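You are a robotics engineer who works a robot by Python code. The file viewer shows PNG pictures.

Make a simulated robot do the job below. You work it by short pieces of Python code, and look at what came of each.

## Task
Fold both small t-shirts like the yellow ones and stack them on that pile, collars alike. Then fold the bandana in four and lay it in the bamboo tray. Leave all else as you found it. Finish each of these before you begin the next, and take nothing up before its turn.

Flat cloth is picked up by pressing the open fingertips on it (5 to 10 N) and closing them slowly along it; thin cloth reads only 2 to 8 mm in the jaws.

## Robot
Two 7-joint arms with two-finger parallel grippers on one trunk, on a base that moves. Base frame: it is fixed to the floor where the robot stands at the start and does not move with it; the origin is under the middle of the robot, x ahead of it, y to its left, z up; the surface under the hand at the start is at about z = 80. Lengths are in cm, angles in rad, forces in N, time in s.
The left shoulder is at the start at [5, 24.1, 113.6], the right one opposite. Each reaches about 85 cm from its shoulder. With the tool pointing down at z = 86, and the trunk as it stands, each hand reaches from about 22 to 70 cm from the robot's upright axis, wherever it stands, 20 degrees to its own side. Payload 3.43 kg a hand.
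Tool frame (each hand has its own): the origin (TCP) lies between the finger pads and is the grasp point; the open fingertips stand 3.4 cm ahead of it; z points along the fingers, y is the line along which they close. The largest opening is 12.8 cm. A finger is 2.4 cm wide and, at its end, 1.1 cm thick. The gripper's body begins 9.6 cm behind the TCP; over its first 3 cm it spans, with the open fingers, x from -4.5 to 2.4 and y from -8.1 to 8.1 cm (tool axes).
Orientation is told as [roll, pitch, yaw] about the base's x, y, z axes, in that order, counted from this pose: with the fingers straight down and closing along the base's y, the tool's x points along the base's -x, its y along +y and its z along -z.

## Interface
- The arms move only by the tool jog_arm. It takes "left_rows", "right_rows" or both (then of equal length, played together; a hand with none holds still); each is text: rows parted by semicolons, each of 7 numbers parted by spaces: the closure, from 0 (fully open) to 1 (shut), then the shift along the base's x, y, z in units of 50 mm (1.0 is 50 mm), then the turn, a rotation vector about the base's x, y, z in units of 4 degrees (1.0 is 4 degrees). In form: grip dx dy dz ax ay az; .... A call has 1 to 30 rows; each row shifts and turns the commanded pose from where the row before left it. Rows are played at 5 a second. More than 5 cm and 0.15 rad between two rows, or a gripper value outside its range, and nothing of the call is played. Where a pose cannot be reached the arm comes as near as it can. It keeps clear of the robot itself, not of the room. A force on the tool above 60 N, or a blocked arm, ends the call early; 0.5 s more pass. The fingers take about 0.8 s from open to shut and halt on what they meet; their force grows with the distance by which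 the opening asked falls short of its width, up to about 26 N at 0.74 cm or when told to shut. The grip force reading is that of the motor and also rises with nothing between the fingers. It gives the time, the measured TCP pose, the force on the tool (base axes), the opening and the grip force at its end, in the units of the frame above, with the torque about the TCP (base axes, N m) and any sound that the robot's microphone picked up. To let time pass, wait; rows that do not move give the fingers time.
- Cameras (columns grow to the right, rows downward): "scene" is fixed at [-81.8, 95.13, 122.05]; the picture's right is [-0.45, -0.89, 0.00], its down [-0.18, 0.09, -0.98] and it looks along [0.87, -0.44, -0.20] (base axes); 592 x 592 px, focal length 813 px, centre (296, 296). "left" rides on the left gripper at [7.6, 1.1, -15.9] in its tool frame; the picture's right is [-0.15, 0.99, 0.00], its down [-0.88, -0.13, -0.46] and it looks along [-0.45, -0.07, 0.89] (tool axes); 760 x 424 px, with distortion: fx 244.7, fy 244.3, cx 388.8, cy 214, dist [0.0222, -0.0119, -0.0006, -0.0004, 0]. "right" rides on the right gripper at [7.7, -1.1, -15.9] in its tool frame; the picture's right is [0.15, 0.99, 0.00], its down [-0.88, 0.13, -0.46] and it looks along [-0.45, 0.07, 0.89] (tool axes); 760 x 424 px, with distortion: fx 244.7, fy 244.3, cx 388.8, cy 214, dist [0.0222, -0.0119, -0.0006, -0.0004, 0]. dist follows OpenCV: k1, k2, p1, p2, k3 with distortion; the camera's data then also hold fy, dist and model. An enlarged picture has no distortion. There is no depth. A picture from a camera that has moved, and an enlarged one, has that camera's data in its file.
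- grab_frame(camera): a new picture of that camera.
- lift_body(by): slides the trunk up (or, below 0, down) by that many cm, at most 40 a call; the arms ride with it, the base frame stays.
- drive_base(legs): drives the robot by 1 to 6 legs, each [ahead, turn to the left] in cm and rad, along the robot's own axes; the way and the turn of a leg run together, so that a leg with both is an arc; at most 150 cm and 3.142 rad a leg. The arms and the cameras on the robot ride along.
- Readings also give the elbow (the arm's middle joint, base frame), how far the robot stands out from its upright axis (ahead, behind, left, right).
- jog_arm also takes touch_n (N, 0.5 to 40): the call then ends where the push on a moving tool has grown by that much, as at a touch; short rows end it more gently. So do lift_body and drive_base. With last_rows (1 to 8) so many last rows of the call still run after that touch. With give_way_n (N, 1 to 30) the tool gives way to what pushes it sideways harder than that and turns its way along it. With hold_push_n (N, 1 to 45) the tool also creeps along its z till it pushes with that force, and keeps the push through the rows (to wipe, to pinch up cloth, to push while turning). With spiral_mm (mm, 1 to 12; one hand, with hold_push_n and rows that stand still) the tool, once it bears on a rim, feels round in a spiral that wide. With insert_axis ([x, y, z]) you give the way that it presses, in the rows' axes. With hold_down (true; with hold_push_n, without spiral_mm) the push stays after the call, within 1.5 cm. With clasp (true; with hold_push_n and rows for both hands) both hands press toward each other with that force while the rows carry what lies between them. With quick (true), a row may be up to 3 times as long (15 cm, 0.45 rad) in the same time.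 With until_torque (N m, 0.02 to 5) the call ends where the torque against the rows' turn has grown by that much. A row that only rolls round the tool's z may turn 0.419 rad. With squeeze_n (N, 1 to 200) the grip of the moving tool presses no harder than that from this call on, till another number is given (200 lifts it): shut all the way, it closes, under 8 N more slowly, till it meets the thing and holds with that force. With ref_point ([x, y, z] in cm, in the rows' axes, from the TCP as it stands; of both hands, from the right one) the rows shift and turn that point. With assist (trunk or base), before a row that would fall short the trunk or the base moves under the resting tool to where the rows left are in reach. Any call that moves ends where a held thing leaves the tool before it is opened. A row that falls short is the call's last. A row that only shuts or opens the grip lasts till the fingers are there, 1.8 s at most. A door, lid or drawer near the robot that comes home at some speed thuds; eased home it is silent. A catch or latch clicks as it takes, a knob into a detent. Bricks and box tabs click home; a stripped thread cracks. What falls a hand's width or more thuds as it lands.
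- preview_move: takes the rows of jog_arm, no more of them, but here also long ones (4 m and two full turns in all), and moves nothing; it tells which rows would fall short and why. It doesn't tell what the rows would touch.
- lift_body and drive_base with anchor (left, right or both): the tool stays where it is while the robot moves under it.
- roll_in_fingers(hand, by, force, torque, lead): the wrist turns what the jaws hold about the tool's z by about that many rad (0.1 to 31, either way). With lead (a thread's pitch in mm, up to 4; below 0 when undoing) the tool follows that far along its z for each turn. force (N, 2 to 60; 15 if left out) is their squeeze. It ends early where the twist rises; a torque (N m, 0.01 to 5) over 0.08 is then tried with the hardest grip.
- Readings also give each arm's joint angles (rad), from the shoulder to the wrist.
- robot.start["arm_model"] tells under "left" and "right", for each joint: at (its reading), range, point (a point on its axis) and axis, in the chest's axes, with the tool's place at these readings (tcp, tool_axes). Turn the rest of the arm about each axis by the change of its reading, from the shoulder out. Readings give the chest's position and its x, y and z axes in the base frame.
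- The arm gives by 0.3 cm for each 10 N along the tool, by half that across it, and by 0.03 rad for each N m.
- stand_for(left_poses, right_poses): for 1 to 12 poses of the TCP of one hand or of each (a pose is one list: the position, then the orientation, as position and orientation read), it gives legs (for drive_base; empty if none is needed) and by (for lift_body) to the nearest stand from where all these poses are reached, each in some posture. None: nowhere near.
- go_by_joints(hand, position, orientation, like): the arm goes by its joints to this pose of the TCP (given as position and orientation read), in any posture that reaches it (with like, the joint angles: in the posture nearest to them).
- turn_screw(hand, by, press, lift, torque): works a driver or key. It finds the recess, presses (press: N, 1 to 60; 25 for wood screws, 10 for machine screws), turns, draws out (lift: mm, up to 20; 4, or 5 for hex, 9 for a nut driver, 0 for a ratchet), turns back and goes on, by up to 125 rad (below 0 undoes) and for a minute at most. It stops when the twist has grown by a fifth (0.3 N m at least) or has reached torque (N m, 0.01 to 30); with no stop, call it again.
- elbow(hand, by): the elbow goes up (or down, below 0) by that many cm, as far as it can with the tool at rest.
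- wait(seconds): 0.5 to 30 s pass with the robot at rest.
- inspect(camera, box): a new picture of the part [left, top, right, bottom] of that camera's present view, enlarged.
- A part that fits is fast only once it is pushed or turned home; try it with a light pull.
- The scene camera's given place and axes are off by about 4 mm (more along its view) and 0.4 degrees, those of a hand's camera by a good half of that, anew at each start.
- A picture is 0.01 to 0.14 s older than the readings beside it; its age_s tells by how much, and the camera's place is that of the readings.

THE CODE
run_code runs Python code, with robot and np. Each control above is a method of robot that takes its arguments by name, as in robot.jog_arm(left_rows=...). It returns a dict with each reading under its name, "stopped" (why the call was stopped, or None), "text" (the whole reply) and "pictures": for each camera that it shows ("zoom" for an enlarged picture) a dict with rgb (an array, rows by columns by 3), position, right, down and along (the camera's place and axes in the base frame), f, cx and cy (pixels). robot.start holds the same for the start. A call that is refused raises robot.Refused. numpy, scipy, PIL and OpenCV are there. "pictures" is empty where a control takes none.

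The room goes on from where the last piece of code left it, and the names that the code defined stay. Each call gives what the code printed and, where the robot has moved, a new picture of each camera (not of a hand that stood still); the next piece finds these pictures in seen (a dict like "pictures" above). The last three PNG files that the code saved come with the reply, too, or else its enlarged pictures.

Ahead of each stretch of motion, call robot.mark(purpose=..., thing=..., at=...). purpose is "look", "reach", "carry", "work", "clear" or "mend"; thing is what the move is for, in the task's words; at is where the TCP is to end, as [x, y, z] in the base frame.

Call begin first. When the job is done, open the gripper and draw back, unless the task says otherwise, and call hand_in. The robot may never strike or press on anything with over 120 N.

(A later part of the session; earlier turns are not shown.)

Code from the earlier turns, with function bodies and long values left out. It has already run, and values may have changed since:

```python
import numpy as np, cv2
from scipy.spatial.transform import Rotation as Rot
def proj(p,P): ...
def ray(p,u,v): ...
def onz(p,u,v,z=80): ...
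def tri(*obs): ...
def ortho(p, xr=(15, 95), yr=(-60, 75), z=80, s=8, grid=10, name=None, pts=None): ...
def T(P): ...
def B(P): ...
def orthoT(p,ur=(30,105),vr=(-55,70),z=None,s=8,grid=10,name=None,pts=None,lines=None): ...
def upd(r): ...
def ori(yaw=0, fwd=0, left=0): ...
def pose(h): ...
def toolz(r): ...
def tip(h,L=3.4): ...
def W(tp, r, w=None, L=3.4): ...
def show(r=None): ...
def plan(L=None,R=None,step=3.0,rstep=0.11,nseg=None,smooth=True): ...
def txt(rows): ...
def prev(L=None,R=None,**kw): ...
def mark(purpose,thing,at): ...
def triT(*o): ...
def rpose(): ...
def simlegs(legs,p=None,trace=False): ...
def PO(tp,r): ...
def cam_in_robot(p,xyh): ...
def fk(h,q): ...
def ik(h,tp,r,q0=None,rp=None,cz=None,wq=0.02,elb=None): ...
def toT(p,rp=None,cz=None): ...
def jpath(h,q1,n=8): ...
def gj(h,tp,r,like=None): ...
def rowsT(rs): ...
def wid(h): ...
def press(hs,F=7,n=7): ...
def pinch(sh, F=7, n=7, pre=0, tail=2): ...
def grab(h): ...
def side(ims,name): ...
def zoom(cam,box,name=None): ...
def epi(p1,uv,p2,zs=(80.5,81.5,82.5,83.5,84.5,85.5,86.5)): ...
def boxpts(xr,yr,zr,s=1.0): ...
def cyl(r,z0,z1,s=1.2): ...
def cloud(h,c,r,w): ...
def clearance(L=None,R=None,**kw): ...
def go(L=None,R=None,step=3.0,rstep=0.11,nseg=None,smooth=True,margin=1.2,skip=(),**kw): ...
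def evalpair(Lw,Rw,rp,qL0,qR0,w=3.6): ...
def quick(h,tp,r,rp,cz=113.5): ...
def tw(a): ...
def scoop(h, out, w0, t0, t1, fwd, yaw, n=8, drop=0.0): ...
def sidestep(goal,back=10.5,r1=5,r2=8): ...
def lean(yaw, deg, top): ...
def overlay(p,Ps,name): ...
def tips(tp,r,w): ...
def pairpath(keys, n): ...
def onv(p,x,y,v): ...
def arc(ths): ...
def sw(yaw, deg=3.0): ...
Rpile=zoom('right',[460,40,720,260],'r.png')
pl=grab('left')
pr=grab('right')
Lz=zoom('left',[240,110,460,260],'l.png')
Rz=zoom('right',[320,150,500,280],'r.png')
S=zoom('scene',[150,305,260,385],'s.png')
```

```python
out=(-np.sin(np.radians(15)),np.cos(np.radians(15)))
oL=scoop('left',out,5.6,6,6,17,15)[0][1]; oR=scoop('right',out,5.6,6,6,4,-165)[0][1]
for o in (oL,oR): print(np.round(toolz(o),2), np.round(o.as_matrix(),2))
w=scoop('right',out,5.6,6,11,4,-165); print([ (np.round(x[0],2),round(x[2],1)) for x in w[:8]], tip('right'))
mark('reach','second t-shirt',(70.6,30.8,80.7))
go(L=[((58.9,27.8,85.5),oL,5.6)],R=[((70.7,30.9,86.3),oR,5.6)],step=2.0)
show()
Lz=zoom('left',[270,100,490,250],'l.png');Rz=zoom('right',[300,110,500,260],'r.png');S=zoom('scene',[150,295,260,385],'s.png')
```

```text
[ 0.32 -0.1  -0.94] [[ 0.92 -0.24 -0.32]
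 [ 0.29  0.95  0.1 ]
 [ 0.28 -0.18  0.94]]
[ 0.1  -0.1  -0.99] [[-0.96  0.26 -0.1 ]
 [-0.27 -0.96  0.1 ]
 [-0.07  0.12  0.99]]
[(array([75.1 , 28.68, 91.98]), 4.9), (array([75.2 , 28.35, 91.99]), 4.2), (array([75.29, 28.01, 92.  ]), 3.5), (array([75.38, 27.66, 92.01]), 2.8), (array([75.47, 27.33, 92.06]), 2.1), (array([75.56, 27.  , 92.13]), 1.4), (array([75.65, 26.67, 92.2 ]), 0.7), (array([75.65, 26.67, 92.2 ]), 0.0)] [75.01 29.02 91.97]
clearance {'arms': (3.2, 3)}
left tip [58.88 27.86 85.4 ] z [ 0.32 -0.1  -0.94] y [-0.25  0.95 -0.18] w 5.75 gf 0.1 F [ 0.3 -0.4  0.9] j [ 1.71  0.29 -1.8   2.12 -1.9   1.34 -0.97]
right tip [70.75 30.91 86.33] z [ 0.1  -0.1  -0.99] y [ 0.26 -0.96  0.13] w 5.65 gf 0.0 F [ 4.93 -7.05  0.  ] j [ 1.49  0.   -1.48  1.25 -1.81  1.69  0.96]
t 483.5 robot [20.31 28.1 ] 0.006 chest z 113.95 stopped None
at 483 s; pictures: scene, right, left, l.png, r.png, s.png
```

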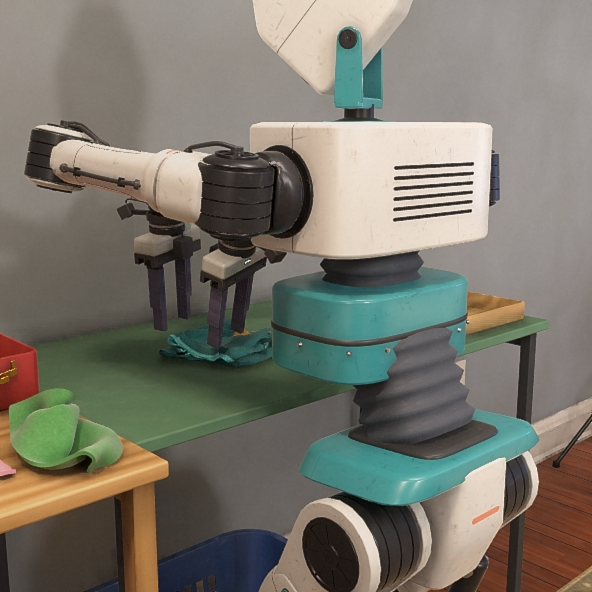

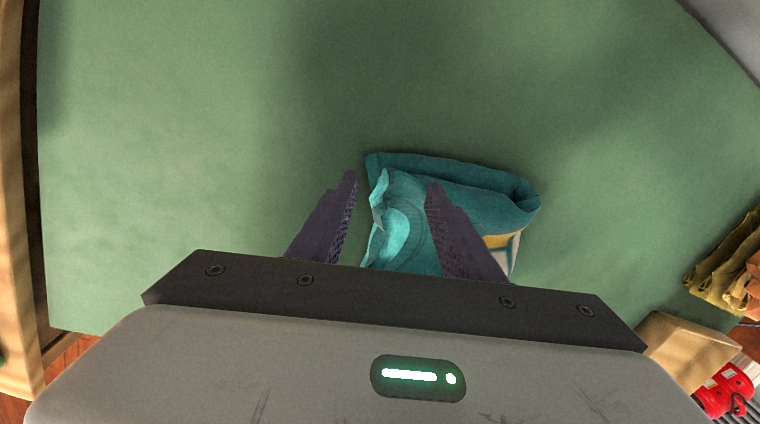

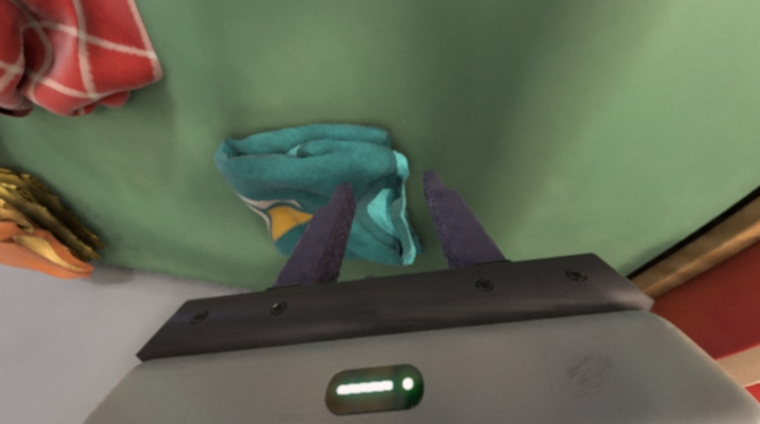

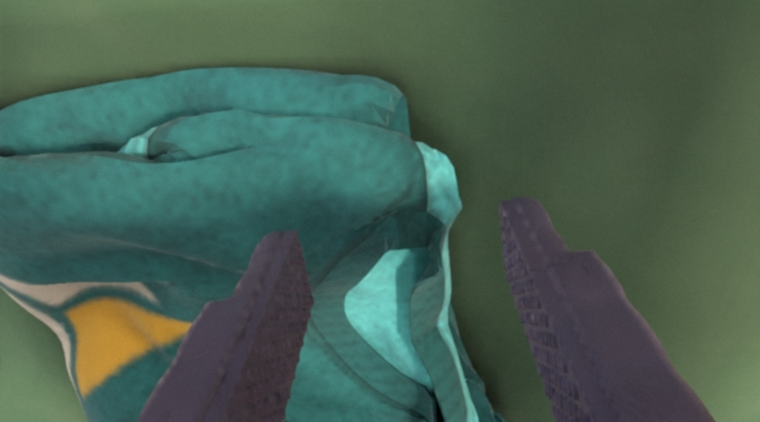

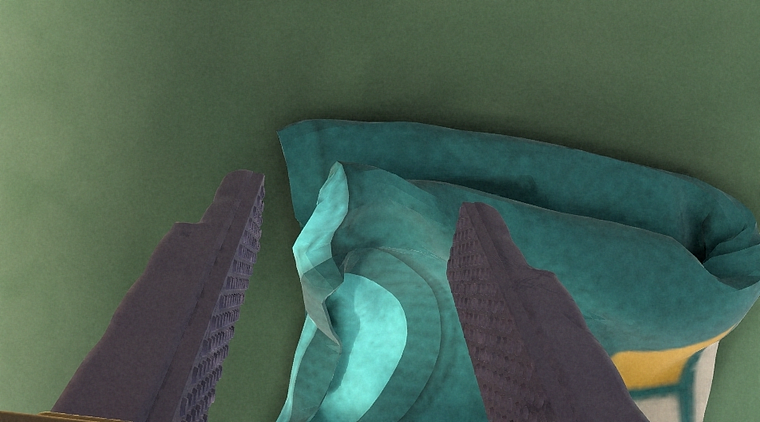

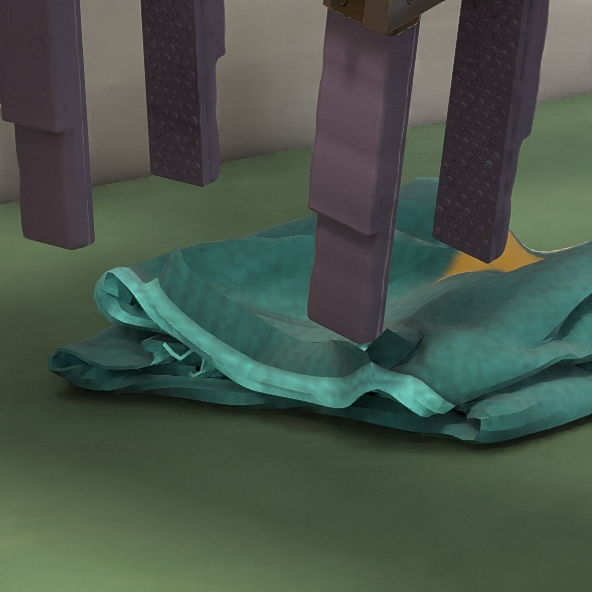

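```python
def oY(ang,y0,fwd,left): return Rot.from_euler('z',np.radians(ang))*ori(y0,fwd,left)
def scoop2(h,ang,y0,fwd,w0=5.6,t0=6,t1=11,n=8,drop=0.0):
    out=np.array([-np.sin(np.radians(ang)),np.cos(np.radians(ang)),0]);zz=np.array([0,0,1.])
    y=lambda t: out*np.cos(np.radians(t))-zz*np.sin(np.radians(t))
    inner=tip(h)-y(t0)*w0/2; D=(w0+1.1)*np.sin(np.radians(t0)); ws=[]
    for i in range(1,n+1):
        w=w0*(1-i/n); t=min(t1,np.degrees(np.arcsin(min(1,D/(w+1.1))))); we=max(w,0.7)
        ws.append((inner+y(t)*we/2-zz*drop*i/n,oY(ang,y0,fwd,-t),w))
    return ws+[(None,None,0)]*2
oL=oY(15,0,17,-6);oR=oY(15,-180,3,-6)
go(L=[((59.1,27.5,83),oL,5.6),((59.1,27.5,81.0),oL,5.6)],R=[((70.6,30.8,83.3),oR,5.6),((70.6,30.8,80.75),oR,5.6)],step=1.2)
show()
press(['left','right'],F=9,n=7)
show()
a=scoop2('left',15,0,17);b=scoop2('right',15,-180,3)
go(L=a,R=b,smooth=False)
show()
mark('carry','second t-shirt',(71.5,26.5,86))
go(L=[((60.1,24.5,83),oY(15,0,17,-9)),((60.3,23.3,86),oY(15,0,17,-6))],R=[((71.6,27.8,83),oY(15,-180,3,-9)),((71.9,26.6,86),oY(15,-180,3,-6))],step=1.5)
show()
S=zoom('scene',[160,285,280,385],'s.png')
Lz=zoom('left',[230,80,490,250],'l.png');Rz=zoom('right',[300,90,560,260],'r.png')
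```

```text
clearance {'arms': (2.8, 4)}
left tip [59.13 27.44 81.15] z [ 0.32 -0.03 -0.95] y [-0.23  0.97 -0.11] w 5.75 gf 0.0 F [-1.33  0.07  2.8 ] j [ 1.64  0.2  -1.88  2.03 -1.96  1.34 -0.97]
right tip [70.58 30.74 80.82] z [ 0.08 -0.09 -0.99] y [ 0.25 -0.96  0.11] w 5.65 gf 0.1 F [ 4.03 -5.13  2.  ] j [ 1.4   0.   -1.53  1.2  -1.85  1.61  0.94]
t 485.1 robot [20.31 28.1 ] 0.006 chest z 113.95 stopped None
left tip [59.22 27.39 80.83] z [ 0.31 -0.03 -0.95] y [-0.23  0.97 -0.11] w 5.75 gf 0.1 F [-2.08  0.71  8.8 ] j [ 1.64  0.2  -1.89  2.02 -1.97  1.33 -0.98]
right tip [70.62 30.74 80.51] z [ 0.08 -0.1  -0.99] y [ 0.25 -0.96  0.11] w 5.65 gf 0.6 F [ 3.64 -5.74  8.9 ] j [ 1.4  -0.   -1.54  1.19 -1.85  1.6   0.94]
t 486.9 robot [20.31 28.1 ] 0.006 chest z 113.95 stopped None
clearance {'arms': (2.5, 6)}
left tip [59.83 25.18 81.05] z [ 0.33 -0.1  -0.94] y [-0.23  0.96 -0.18] w 0.88 gf 8.7 F [-0.32  3.22  5.3 ] j [ 1.62  0.19 -1.87  2.   -2.02  1.29 -0.96]
right tip [71.2  28.63 80.84] z [ 0.1  -0.16 -0.98] y [ 0.25 -0.95  0.18] w 0.88 gf 18.4 F [ 4.65 -2.29  8.8 ] j [ 1.41  0.02 -1.56  1.22 -1.87  1.63  0.94]
t 493.9 robot [20.31 28.1 ] 0.006 chest z 113.95 stopped None
clearance {'arms': (2.2, 4)}
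left tip [60.36 23.23 85.74] z [ 0.3  -0.02 -0.95] y [-0.24  0.97 -0.1 ] w 0.67 gf 3.4 F [ 0.22 -0.69 -2.  ] j [ 1.71  0.08 -1.77  1.88 -1.81  1.41 -1.05]
right tip [71.96 26.34 85.37] z [ 0.07 -0.09 -0.99] y [ 0.25 -0.96  0.1 ] w 0.73 gf 13.5 F [ 3.8  -4.85 -1.3 ] j [ 1.47  0.13 -1.48  1.29 -1.79  1.67  0.89]
t 495.4 robot [20.31 28.09] 0.006 chest z 113.94 stopped None
at 495 s; pictures: scene, right, left, s.png, l.png, r.png
```

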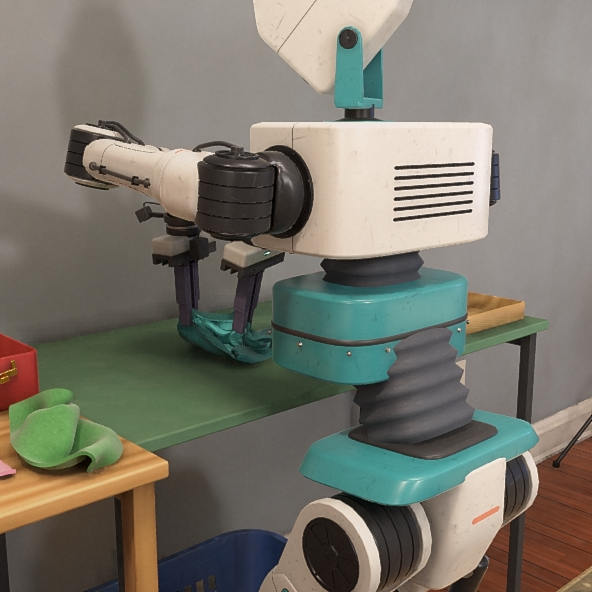

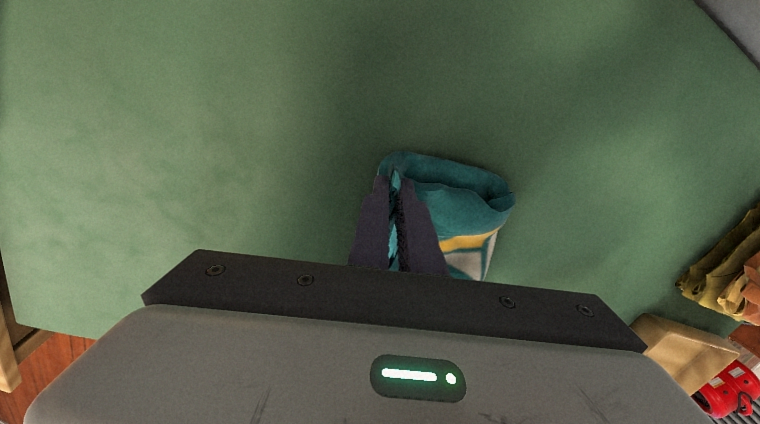

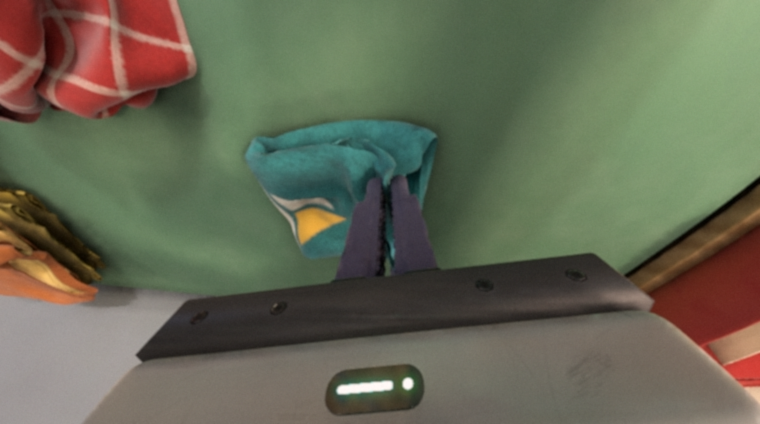

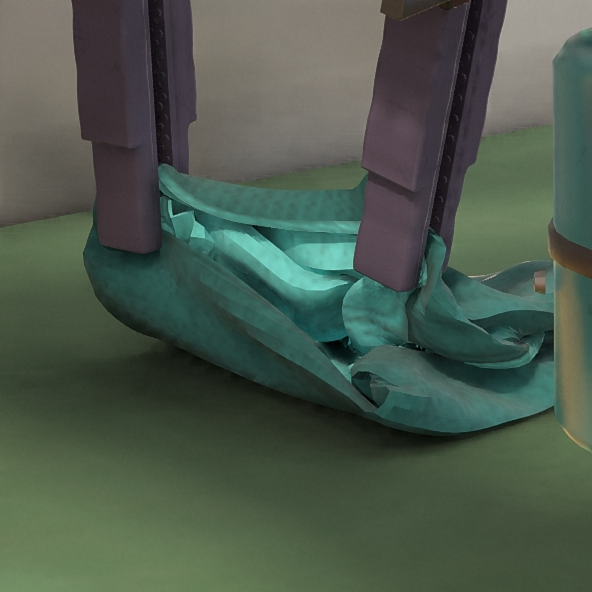

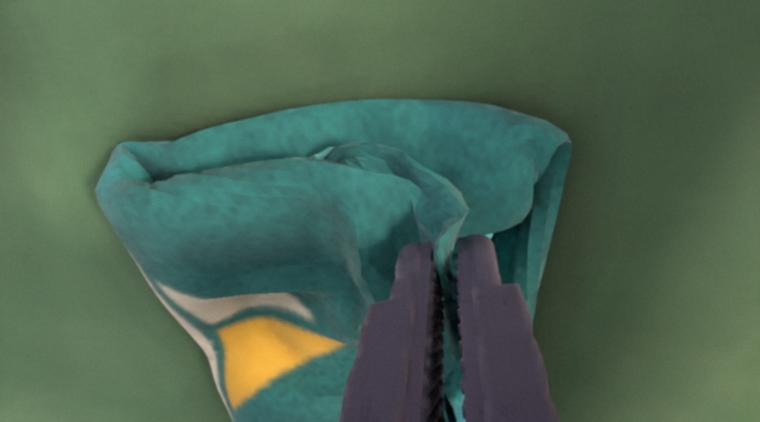

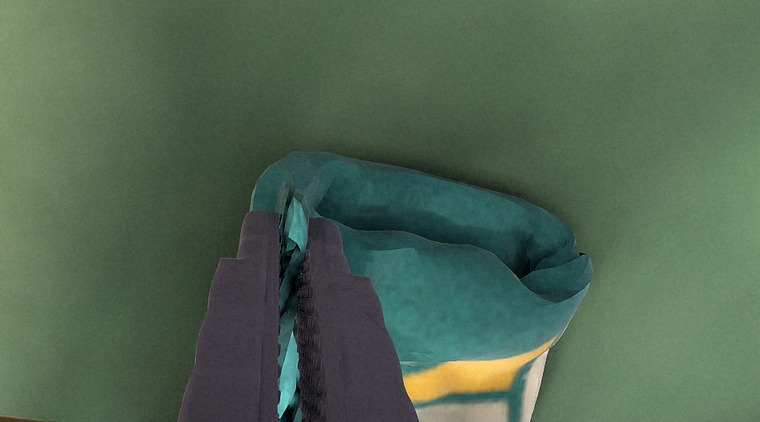

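```python
print('hem near corner',triT((Lz,571,141),(S,372,413)))
for uv in [(555,215),(543,275)]:
    print([np.round(T(onz(Lz,*uv,z)),1) for z in (80.6,81.5,82.5)])
print(epi(Lz,(548,250),S))
overlay if False else None
```

```text
hem near corner (array([56.97, 26.98, 81.98]), [0.16, 0.16])
[array([60.8, 27.3, 80.6]), array([60.2, 27.1, 81.5]), array([59.5, 26.9, 82.5])]
[array([63.9, 27.5, 80.6]), array([63.2, 27.3, 81.5]), array([62.4, 27.1, 82.5])]
  z 80.5 [62.61 27.43] [271. 425.]
  z 81.5 [61.88 27.21] [287. 402.]
  z 82.5 [61.16 26.99] [304. 378.]
  z 83.5 [60.43 26.77] [320. 355.]
  z 84.5 [59.7  26.54] [337. 331.]
  z 85.5 [58.98 26.32] [354. 307.]
  z 86.5 [58.25 26.1 ] [371. 283.]
None
at 495 s; pictures: none, as the robot has not moved
```

```python
mark('mend','second t-shirt',(59.6,25.9,81))
oL=oY(10,0,15,-6)
go(L=[((60.3,23.4,84.4),oY(13,0,16,-6)),((59.9,24.6,84.4),oL,3.0),((59.6,25.9,84.4),oL,5.8)],R=[((72,26.8,84.0),oY(15,-180,3,-6)),((72,26.9,83.8),oY(15,-180,3,-6)),((72,26.9,83.8),oY(15,-180,3,-6))],step=0.9,smooth=False)
show()
S=zoom('scene',[160,285,280,385],'s.png')
Lz=zoom('left',[260,90,490,250],'l.png')
```

```text
clearance {'arms': (2.0, 1)}
left tip [59.65 25.88 84.38] z [ 0.27 -0.06 -0.96] y [-0.16  0.98 -0.11] w 5.78 gf 0.1 F [ 1.12 -0.43 -0.7 ] j [ 1.69  0.2  -1.79  1.98 -1.84  1.35 -1.14]
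right tip [72.03 26.9  83.79] z [ 0.08 -0.09 -0.99] y [ 0.26 -0.96  0.11] w 0.73 gf 14.0 F [ 4.08 -6.39 -0.1 ] j [ 1.45  0.11 -1.5   1.28 -1.81  1.64  0.89]
t 496.9 robot [20.31 28.1 ] 0.006 chest z 113.94 stopped None
at 497 s; pictures: scene, right, left, s.png, l.png
```

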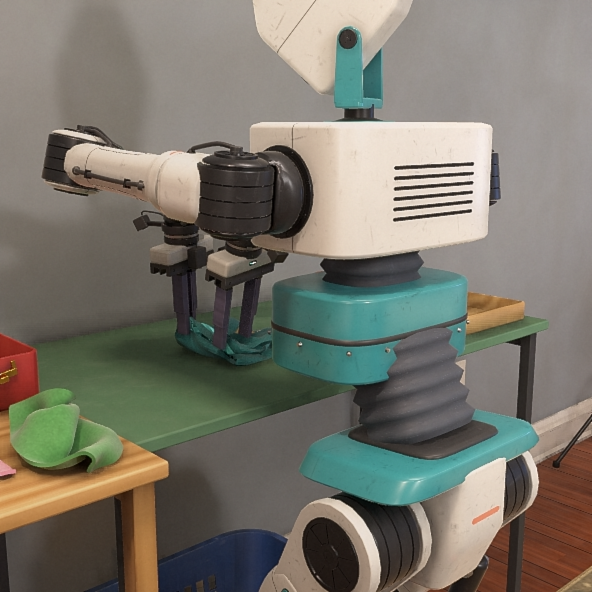

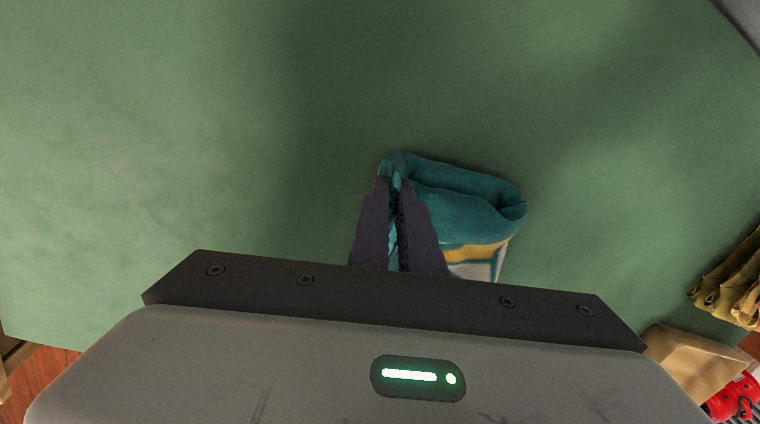

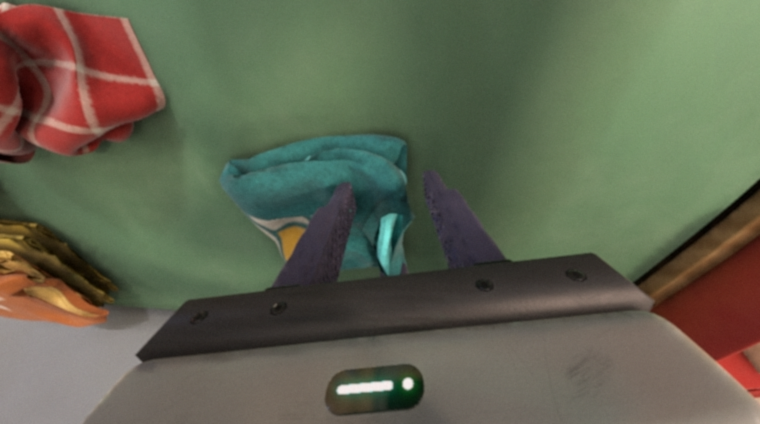

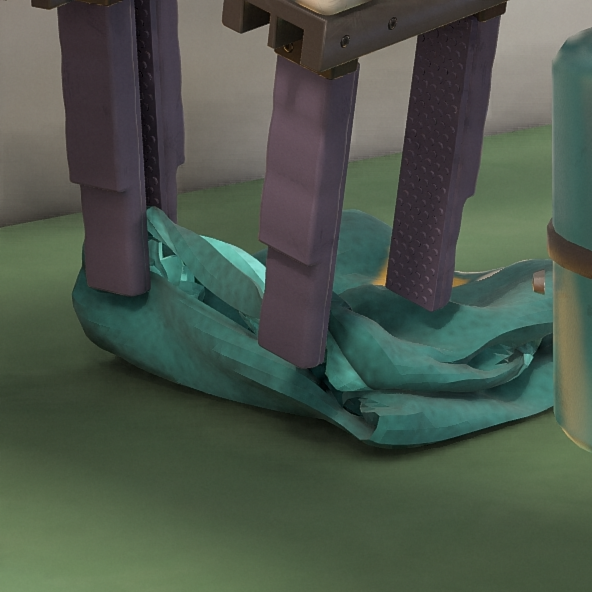

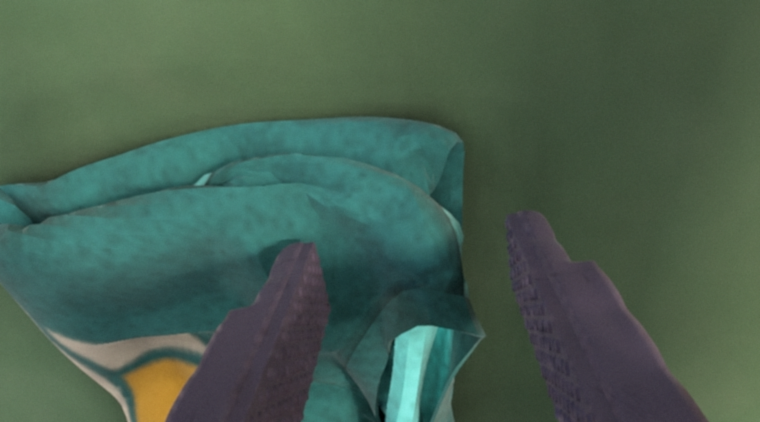

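```python
oL=oY(10,0,14,-6)
go(L=[((59.4,25.5,82.8),oL,5.7),((59.4,25.45,81.05),oL,5.7)],step=1.2)
press(['left'],F=9,n=7)
show()
go(L=scoop2('left',10,0,14,w0=5.7),smooth=False)
show()
mark('carry','second t-shirt',(72,25.5,87))
go(L=[((60.0,22.7,83.3),oY(12,0,15,-9)),((60.2,21.9,87),oY(14,0,17,-6))],R=[((72,26.7,84.5),oY(15,-180,3,-6)),((72.1,25.6,87),oY(15,-180,3,-6))],step=1.5)
show()
S=zoom('scene',[160,285,280,385],'s.png')
Lz=zoom('left',[230,80,490,250],'l.png')
```

```text
clearance {'arms': (3.3, 0)}
left tip [59.49 25.36 80.72] z [ 0.26 -0.07 -0.96] y [-0.16  0.98 -0.11] w 5.75 gf 0.0 F [-0.81  2.22  7.5 ] j [ 1.62  0.18 -1.85  1.94 -1.91  1.3  -1.13]
right tip [72.   26.88 83.8 ] z [ 0.08 -0.09 -0.99] y [ 0.26 -0.96  0.11] w 0.73 gf 14.7 F [ 3.93 -6.56 -0.6 ] j [ 1.45  0.11 -1.5   1.28 -1.81  1.64  0.89]
t 499.9 robot [20.31 28.1 ] 0.006 chest z 113.95 stopped None
clearance {'arms': (3.6, 6)}
left tip [60.02 22.97 80.97] z [ 0.27 -0.14 -0.95] y [-0.15  0.97 -0.19] w 1.01 gf 25.6 F [-1.18  3.47  6.8 ] j [ 1.59  0.17 -1.83  1.92 -1.95  1.24 -1.13]
right tip [72.   26.88 83.8 ] z [ 0.08 -0.09 -0.99] y [ 0.26 -0.96  0.11] w 0.73 gf 14.2 F [ 4.29 -6.03 -0.6 ] j [ 1.45  0.11 -1.5   1.28 -1.81  1.64  0.89]
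t 502.7 robot [20.31 28.09] 0.006 chest z 113.94 stopped None
clearance {'arms': (2.2, 4)}
left tip [60.16 21.92 86.71] z [ 0.3  -0.03 -0.95] y [-0.23  0.97 -0.1 ] w 0.94 gf 23.4 F [-0.02 -0.41 -2.5 ] j [ 1.71  0.05 -1.74  1.85 -1.79  1.43 -1.07]
right tip [72.14 25.58 87.03] z [ 0.08 -0.09 -0.99] y [ 0.25 -0.96  0.1 ] w 0.73 gf 14.1 F [ 4.04 -5.44 -1.6 ] j [ 1.5   0.15 -1.46  1.32 -1.77  1.69  0.89]
t 504.9 robot [20.31 28.09] 0.006 chest z 113.94 stopped None
at 505 s; pictures: scene, right, left, s.png, l.png
```

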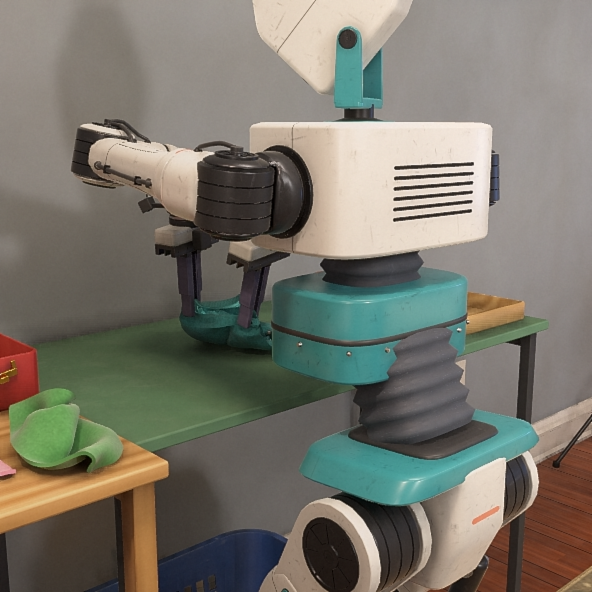

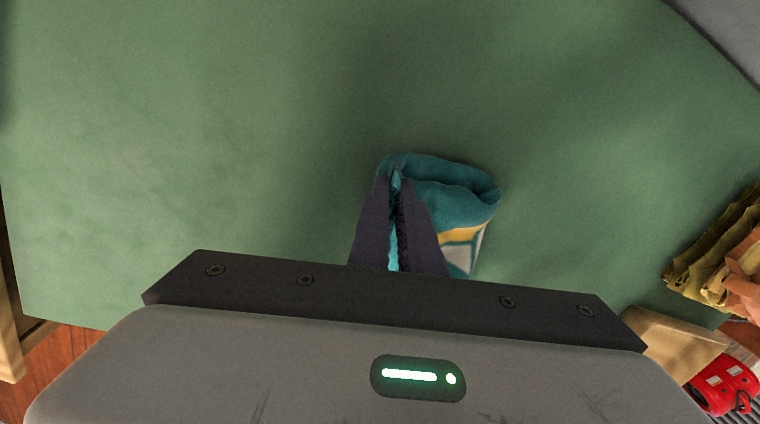

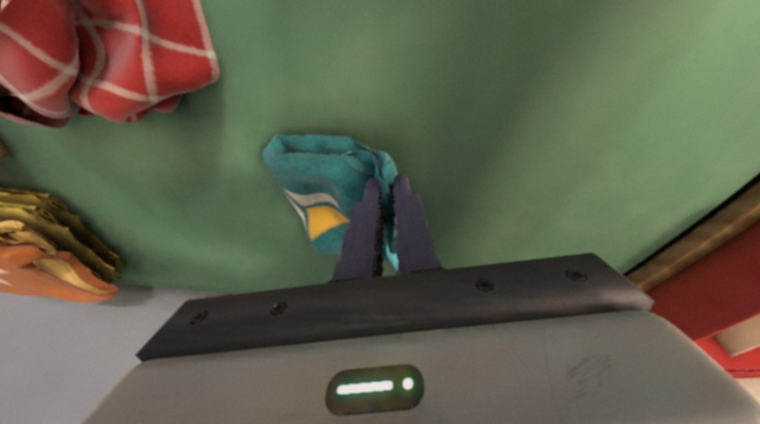

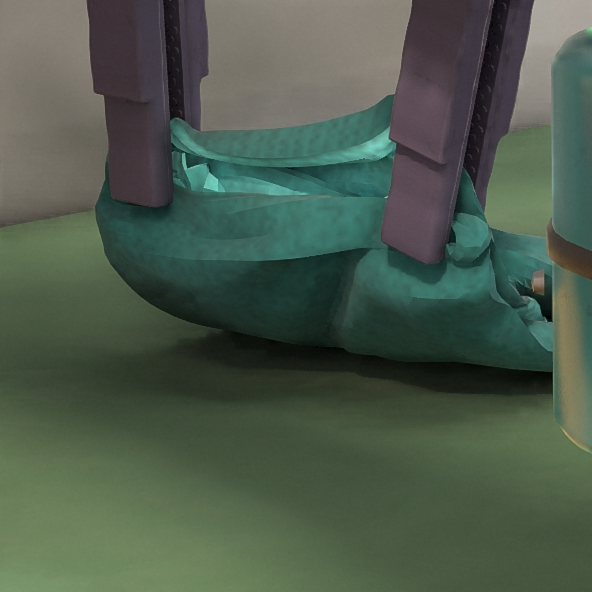

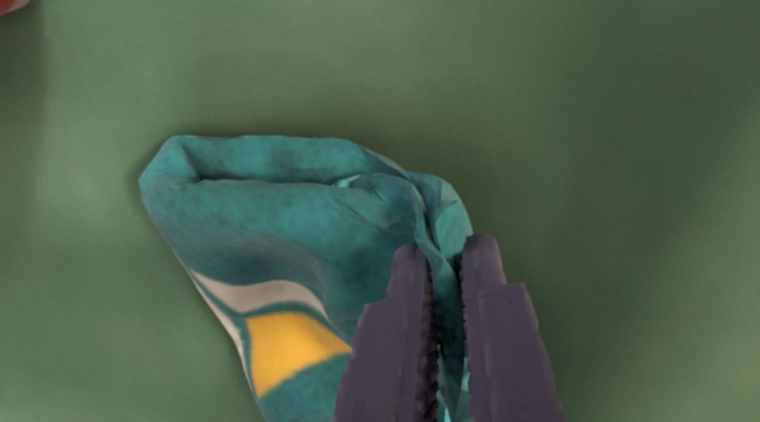

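```python
mark('carry','second t-shirt',(73,18.5,107))
go(L=[((60.6,19.5,92),oY(11,0,18,-6)),((60.8,18.3,98),oY(5,0,21,-8)),((60.8,18.5,104.5),oY(0,0,24,-8))],
   R=[((72.6,22.0,93),oY(11,-180,5,-4)),((73,19.5,100),oY(5,-180,8,0)),((73.1,18.5,107),oY(0,-180,11,2))],step=2.4)
show()
S=zoom('scene',[170,200,310,380],'s.png')
legs=sidestep(np.array([22.0,-22,0.03]));print(legs, simlegs(legs))
```

```text
clearance {'arms': (2.2, 2)}
left tip [ 60.8   18.53 104.42] z [ 0.41 -0.13 -0.9 ] y [ 0.03  0.99 -0.13] w 0.92 gf 23.1 F [ 0.39  0.62 -1.9 ] j [ 1.97  0.05 -1.44  1.78 -1.58  1.57 -1.39]
right tip [ 73.09  18.49 106.92] z [ 0.19  0.03 -0.98] y [ 0.   -1.   -0.03] w 0.73 gf 13.7 F [ 4.44 -5.87 -1.9 ] j [ 1.9   0.41 -1.42  1.42 -1.45  1.76  1.04]
t 507.5 robot [20.31 28.1 ] 0.006 chest z 113.86 stopped None
[[-10.5, 0.0], [5.0, -1.556], [42.03, 0.0], [8.0, 1.58], [2.87, 0.0]] [ 22.02 -22.     0.03]
at 508 s; pictures: scene, right, left, s.png
```

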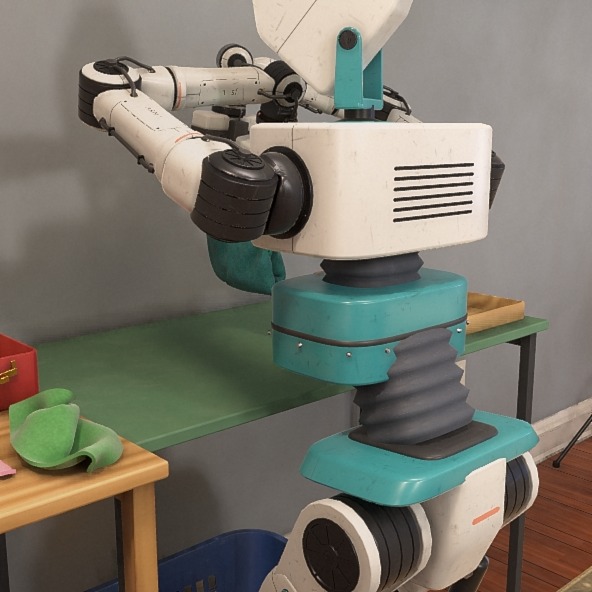

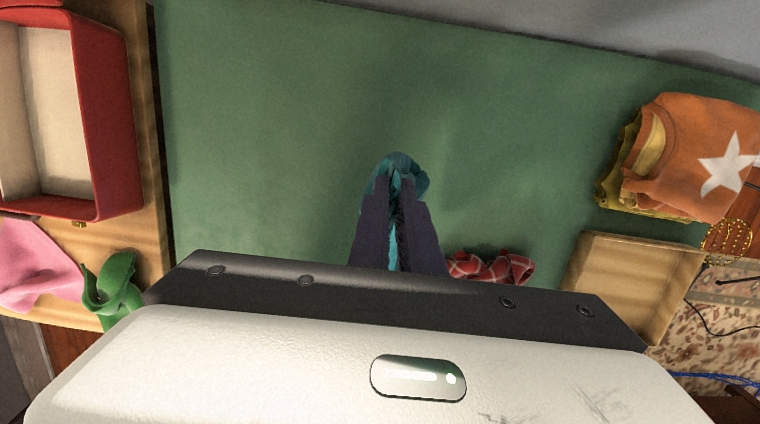

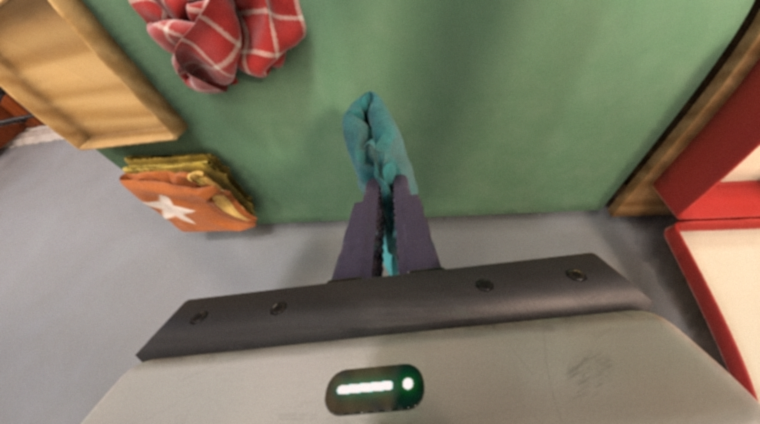

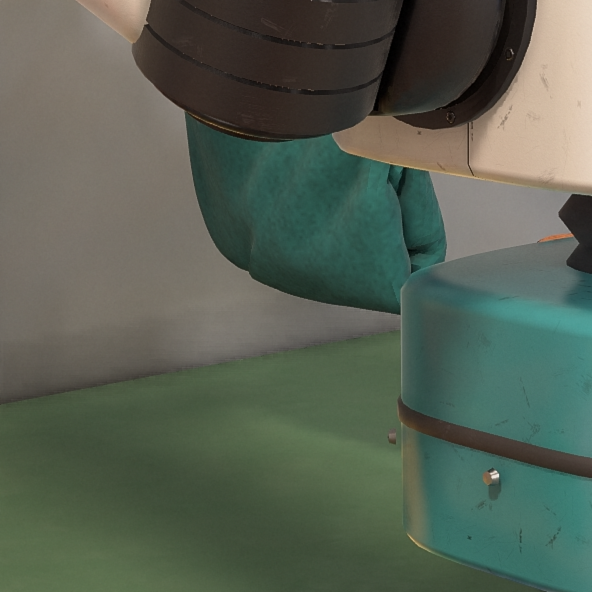

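```python
for xy in [(400,313),(250,275),(330,303)]:
    print([onv(S,*xy,v) for v in (18.5,20)])
Rpile2=zoom('right',[580,70,760,250],'r.png')
mark('carry','second t-shirt',(74.9,-30,107))
upd(robot.drive_base(legs=legs))
show()
pl=grab('left');pr=grab('right')
```

```text
[array([57. , 18.5, 92.4]), array([55.3, 20. , 92.8])]
[array([70.4, 18.5, 92.7]), array([68.5, 20. , 93.1])]
[array([63. , 18.5, 92.1]), array([61.2, 20. , 92.5])]
left tip [ 63.78 -29.81 104.36] z [ 0.41 -0.12 -0.9 ] y [-0.01  0.99 -0.13] w 0.82 gf 20.7 F [-0.07  0.12 -0.8 ] j [ 1.97  0.05 -1.44  1.77 -1.58  1.57 -1.39]
right tip [ 76.   -29.33 106.93] z [ 0.19  0.04 -0.98] y [ 0.04 -1.   -0.04] w 0.69 gf 13.3 F [ 2.46 -6.96 -0.1 ] j [ 1.9   0.42 -1.42  1.43 -1.46  1.76  1.04]
t 519.6 robot [ 23.13 -21.51] 0.037 chest z 113.86 stopped None
at 520 s; pictures: scene, right, left, r.png
```

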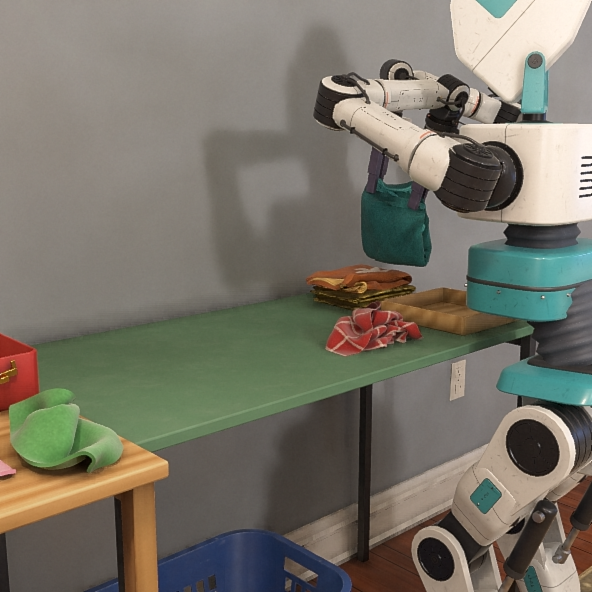

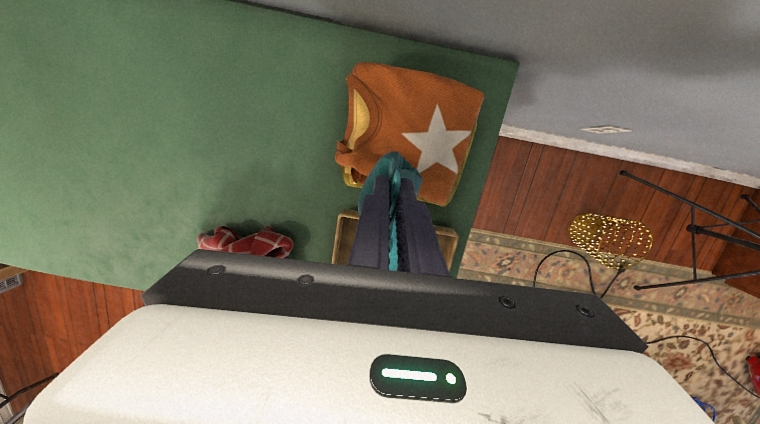

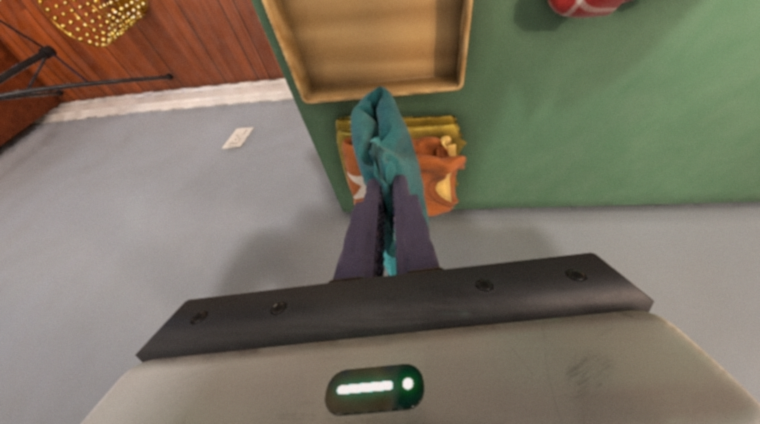

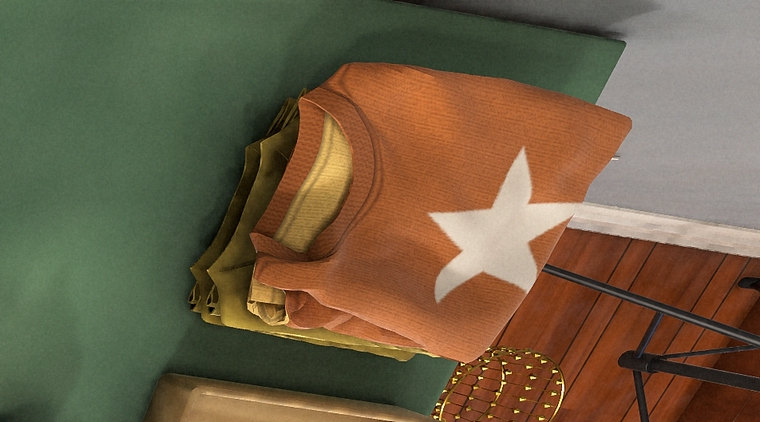

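```python
Rp3=zoom('right',[310,45,510,225],'r.png')
S=zoom('scene',[295,235,425,325],'s.png')
for nm,a,b,c in [('fold far',(631,121),(565,126),(485,93)),('far shoulder',(348,64),(266,66),(357,63.5)),('fold near',(468,362),(415,377),(445,206)),('star tip',(428,213),(357,228),(401,133)),('collar near',(251,233),(190,250),(337,141))]:
    print(nm,triT((Rpile2,*a),(Rpile,*b),(pr,*c)))
```

```text
fold far (array([ 89.73, -41.27,  86.85]), [0.03, 0.08, 0.1])
far shoulder (array([ 90.44, -21.54,  85.83]), [0.1, 0.12, 0.22])
fold near (array([ 71.65, -39.85,  86.43]), [0.17, 0.05, 0.21])
star tip (array([ 81.8 , -29.99,  87.38]), [0.05, 0.06, 0.11])
collar near (array([ 78.69, -20.01,  85.57]), [0.07, 0.09, 0.1])
at 520 s; pictures: r.png, s.png
```

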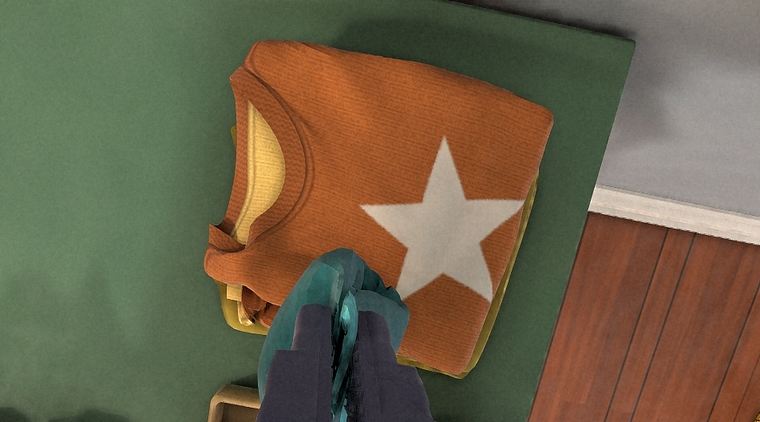

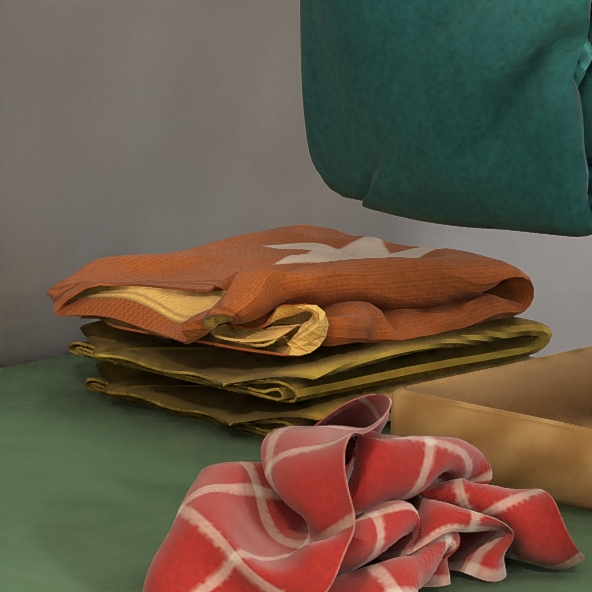

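```python
mark('carry','second t-shirt',(87.7,-25.7,90))
go(L=[((70,-33.5,103.5),ori(0,25,-12)),((75.4,-37.5,101.5),ori(0,26,-19)),((75.4,-37.3,98.8),ori(0,26,-20)),((75.4,-34.5,96.3),ori(0,26,-20))],
   R=[((82.3,-33.3,105.8),ori(-180,14,4)),((87.7,-37.5,103.8),ori(-180,17,6)),((87.7,-37.3,101.0),ori(-180,17,6)),((87.7,-33.8,98.0),ori(-180,17,4))],step=1.8)
show()
S=zoom('scene',[285,205,425,325],'s.png')
Rz=zoom('right',[280,60,560,260],'r.png');Lz=zoom('left',[260,60,540,260],'l.png')
```

```text
clearance {'arms': (2.6, 5)}
left tip [ 75.36 -34.46  96.33] z [ 0.43 -0.33 -0.84] y [ 0.08  0.94 -0.33] w 0.82 gf 20.7 F [ 0.28 -1.54  0.  ] j [ 1.72  0.07 -1.58  1.54 -1.85  1.19 -1.62]
right tip [ 87.68 -33.87  98.01] z [ 0.29  0.07 -0.95] y [ 0.01 -1.   -0.07] w 0.69 gf 13.1 F [ 2.86 -6.66 -1.  ] j [ 1.72  0.43 -1.49  1.19 -1.66  1.49  0.8 ]
t 523.1 robot [ 23.14 -21.51] 0.037 chest z 113.86 stopped None
at 523 s; pictures: scene, right, left, s.png, r.png, l.png
```

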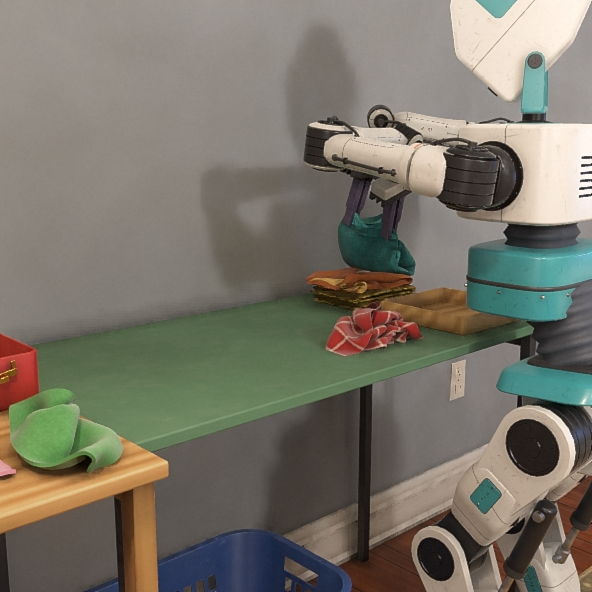

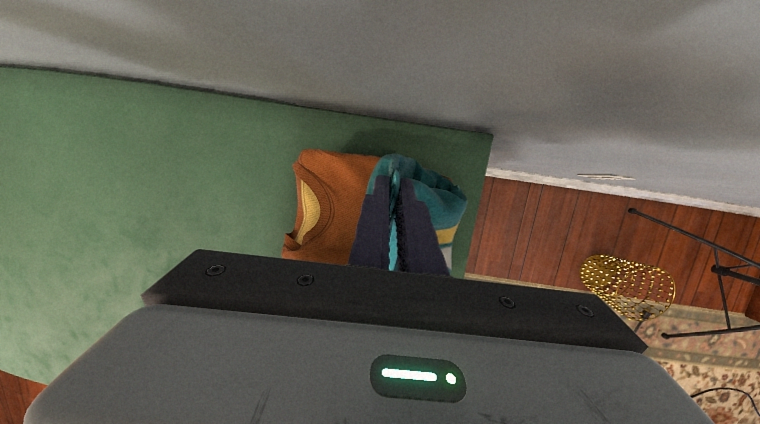

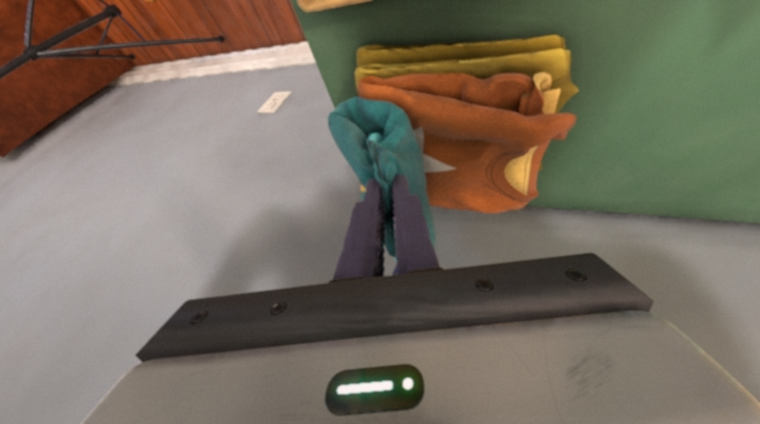

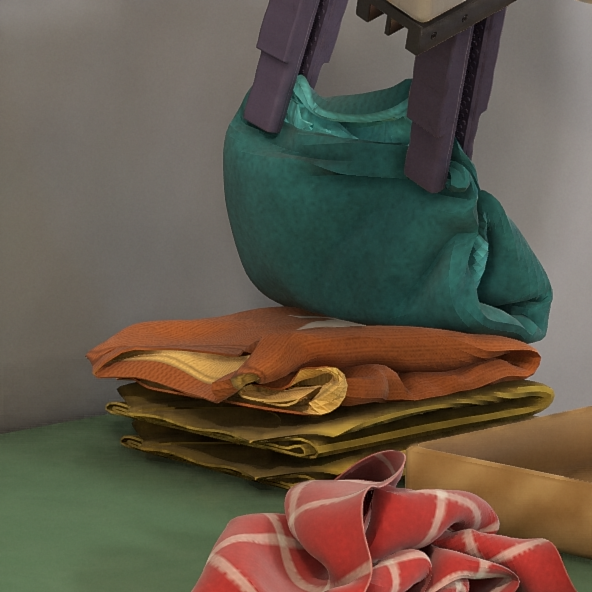

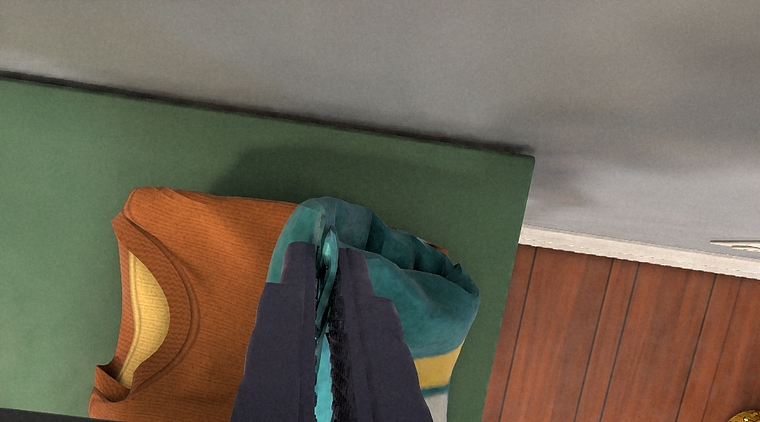

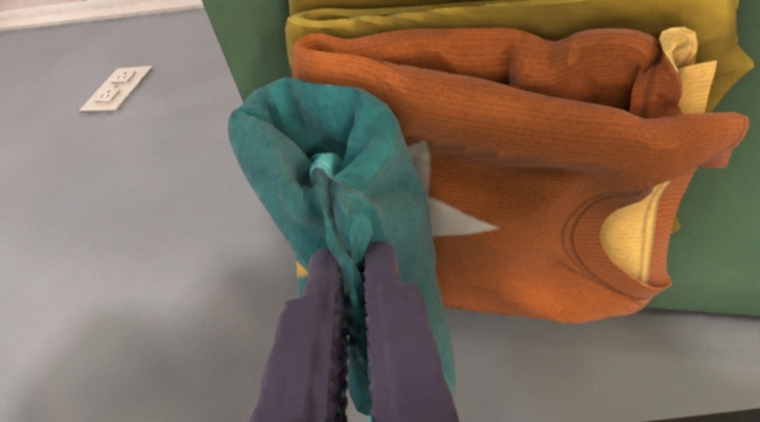

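```python
print(triT((Lz,231,122),(S,551,300)))
print(triT((Lz,290,80),(S,540,335)))
for z in (88.5,89.5): print(np.round(T(onz(Rz,478,295,z)),1),np.round(T(onz(Rz,450,395,z)),1),np.round(T(onz(Rz,455,265,z)),1))
```

```text
(array([ 73.05, -42.67,  88.82]), [0.15, 0.15])
(array([ 71.72, -39.74,  87.31]), [0.38, 0.38])
[ 87.2 -43.3  88.5] [ 81.  -42.8  88.5] [ 88.7 -41.6  88.5]
[ 87.3 -43.   89.5] [ 81.3 -42.5  89.5] [ 88.8 -41.4  89.5]
at 523 s; pictures: none, as the robot has not moved
```

```python
go(L=[((75.4,-31,95.6),ori(0,26,-20)),((75.4,-28.7,92.8),ori(0,26,-21)),((75.4,-27.9,90.1),ori(0,26,-22))],
   R=[((87.7,-29.5,97),ori(-180,17,0)),((87.7,-26.8,93.3),ori(-180,17,-5)),((87.7,-25.7,89.4),ori(-180,17,-9))],step=1.6)
show()
S=zoom('scene',[285,205,425,325],'s.png')
Rz=zoom('right',[300,60,620,280],'r.png');Lz=zoom('left',[200,50,520,260],'l.png')
```

```text
clearance {'arms': (-0.4, 8)}
Traceback (most recent call last):
  File "code183", line 1, in <module>
    go(L=[((75.4,-31,95.6),ori(0,26,-20)),((75.4,-28.7,92.8),ori(0,26,-21)),((75.4,-27.9,90.1),ori(0,26,-22))],
    ~~^^^^^^^^^^^^^^^^^^^^^^^^^^^^^^^^^^^^^^^^^^^^^^^^^^^^^^^^^^^^^^^^^^^^^^^^^^^^^^^^^^^^^^^^^^^^^^^^^^^^^^^^^
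  File "code60", line 44, in go
    if bad: raise RuntimeError('NOT MOVED, too near: %s'%bad)
            ^^^^^^^^^^^^^^^^^^^^^^^^^^^^^^^^^^^^^^^^^^^^^^^^^
RuntimeError: NOT MOVED, too near: {'arms': (-0.4, 8)}
at 523 s; pictures: none, as the robot has not moved
```

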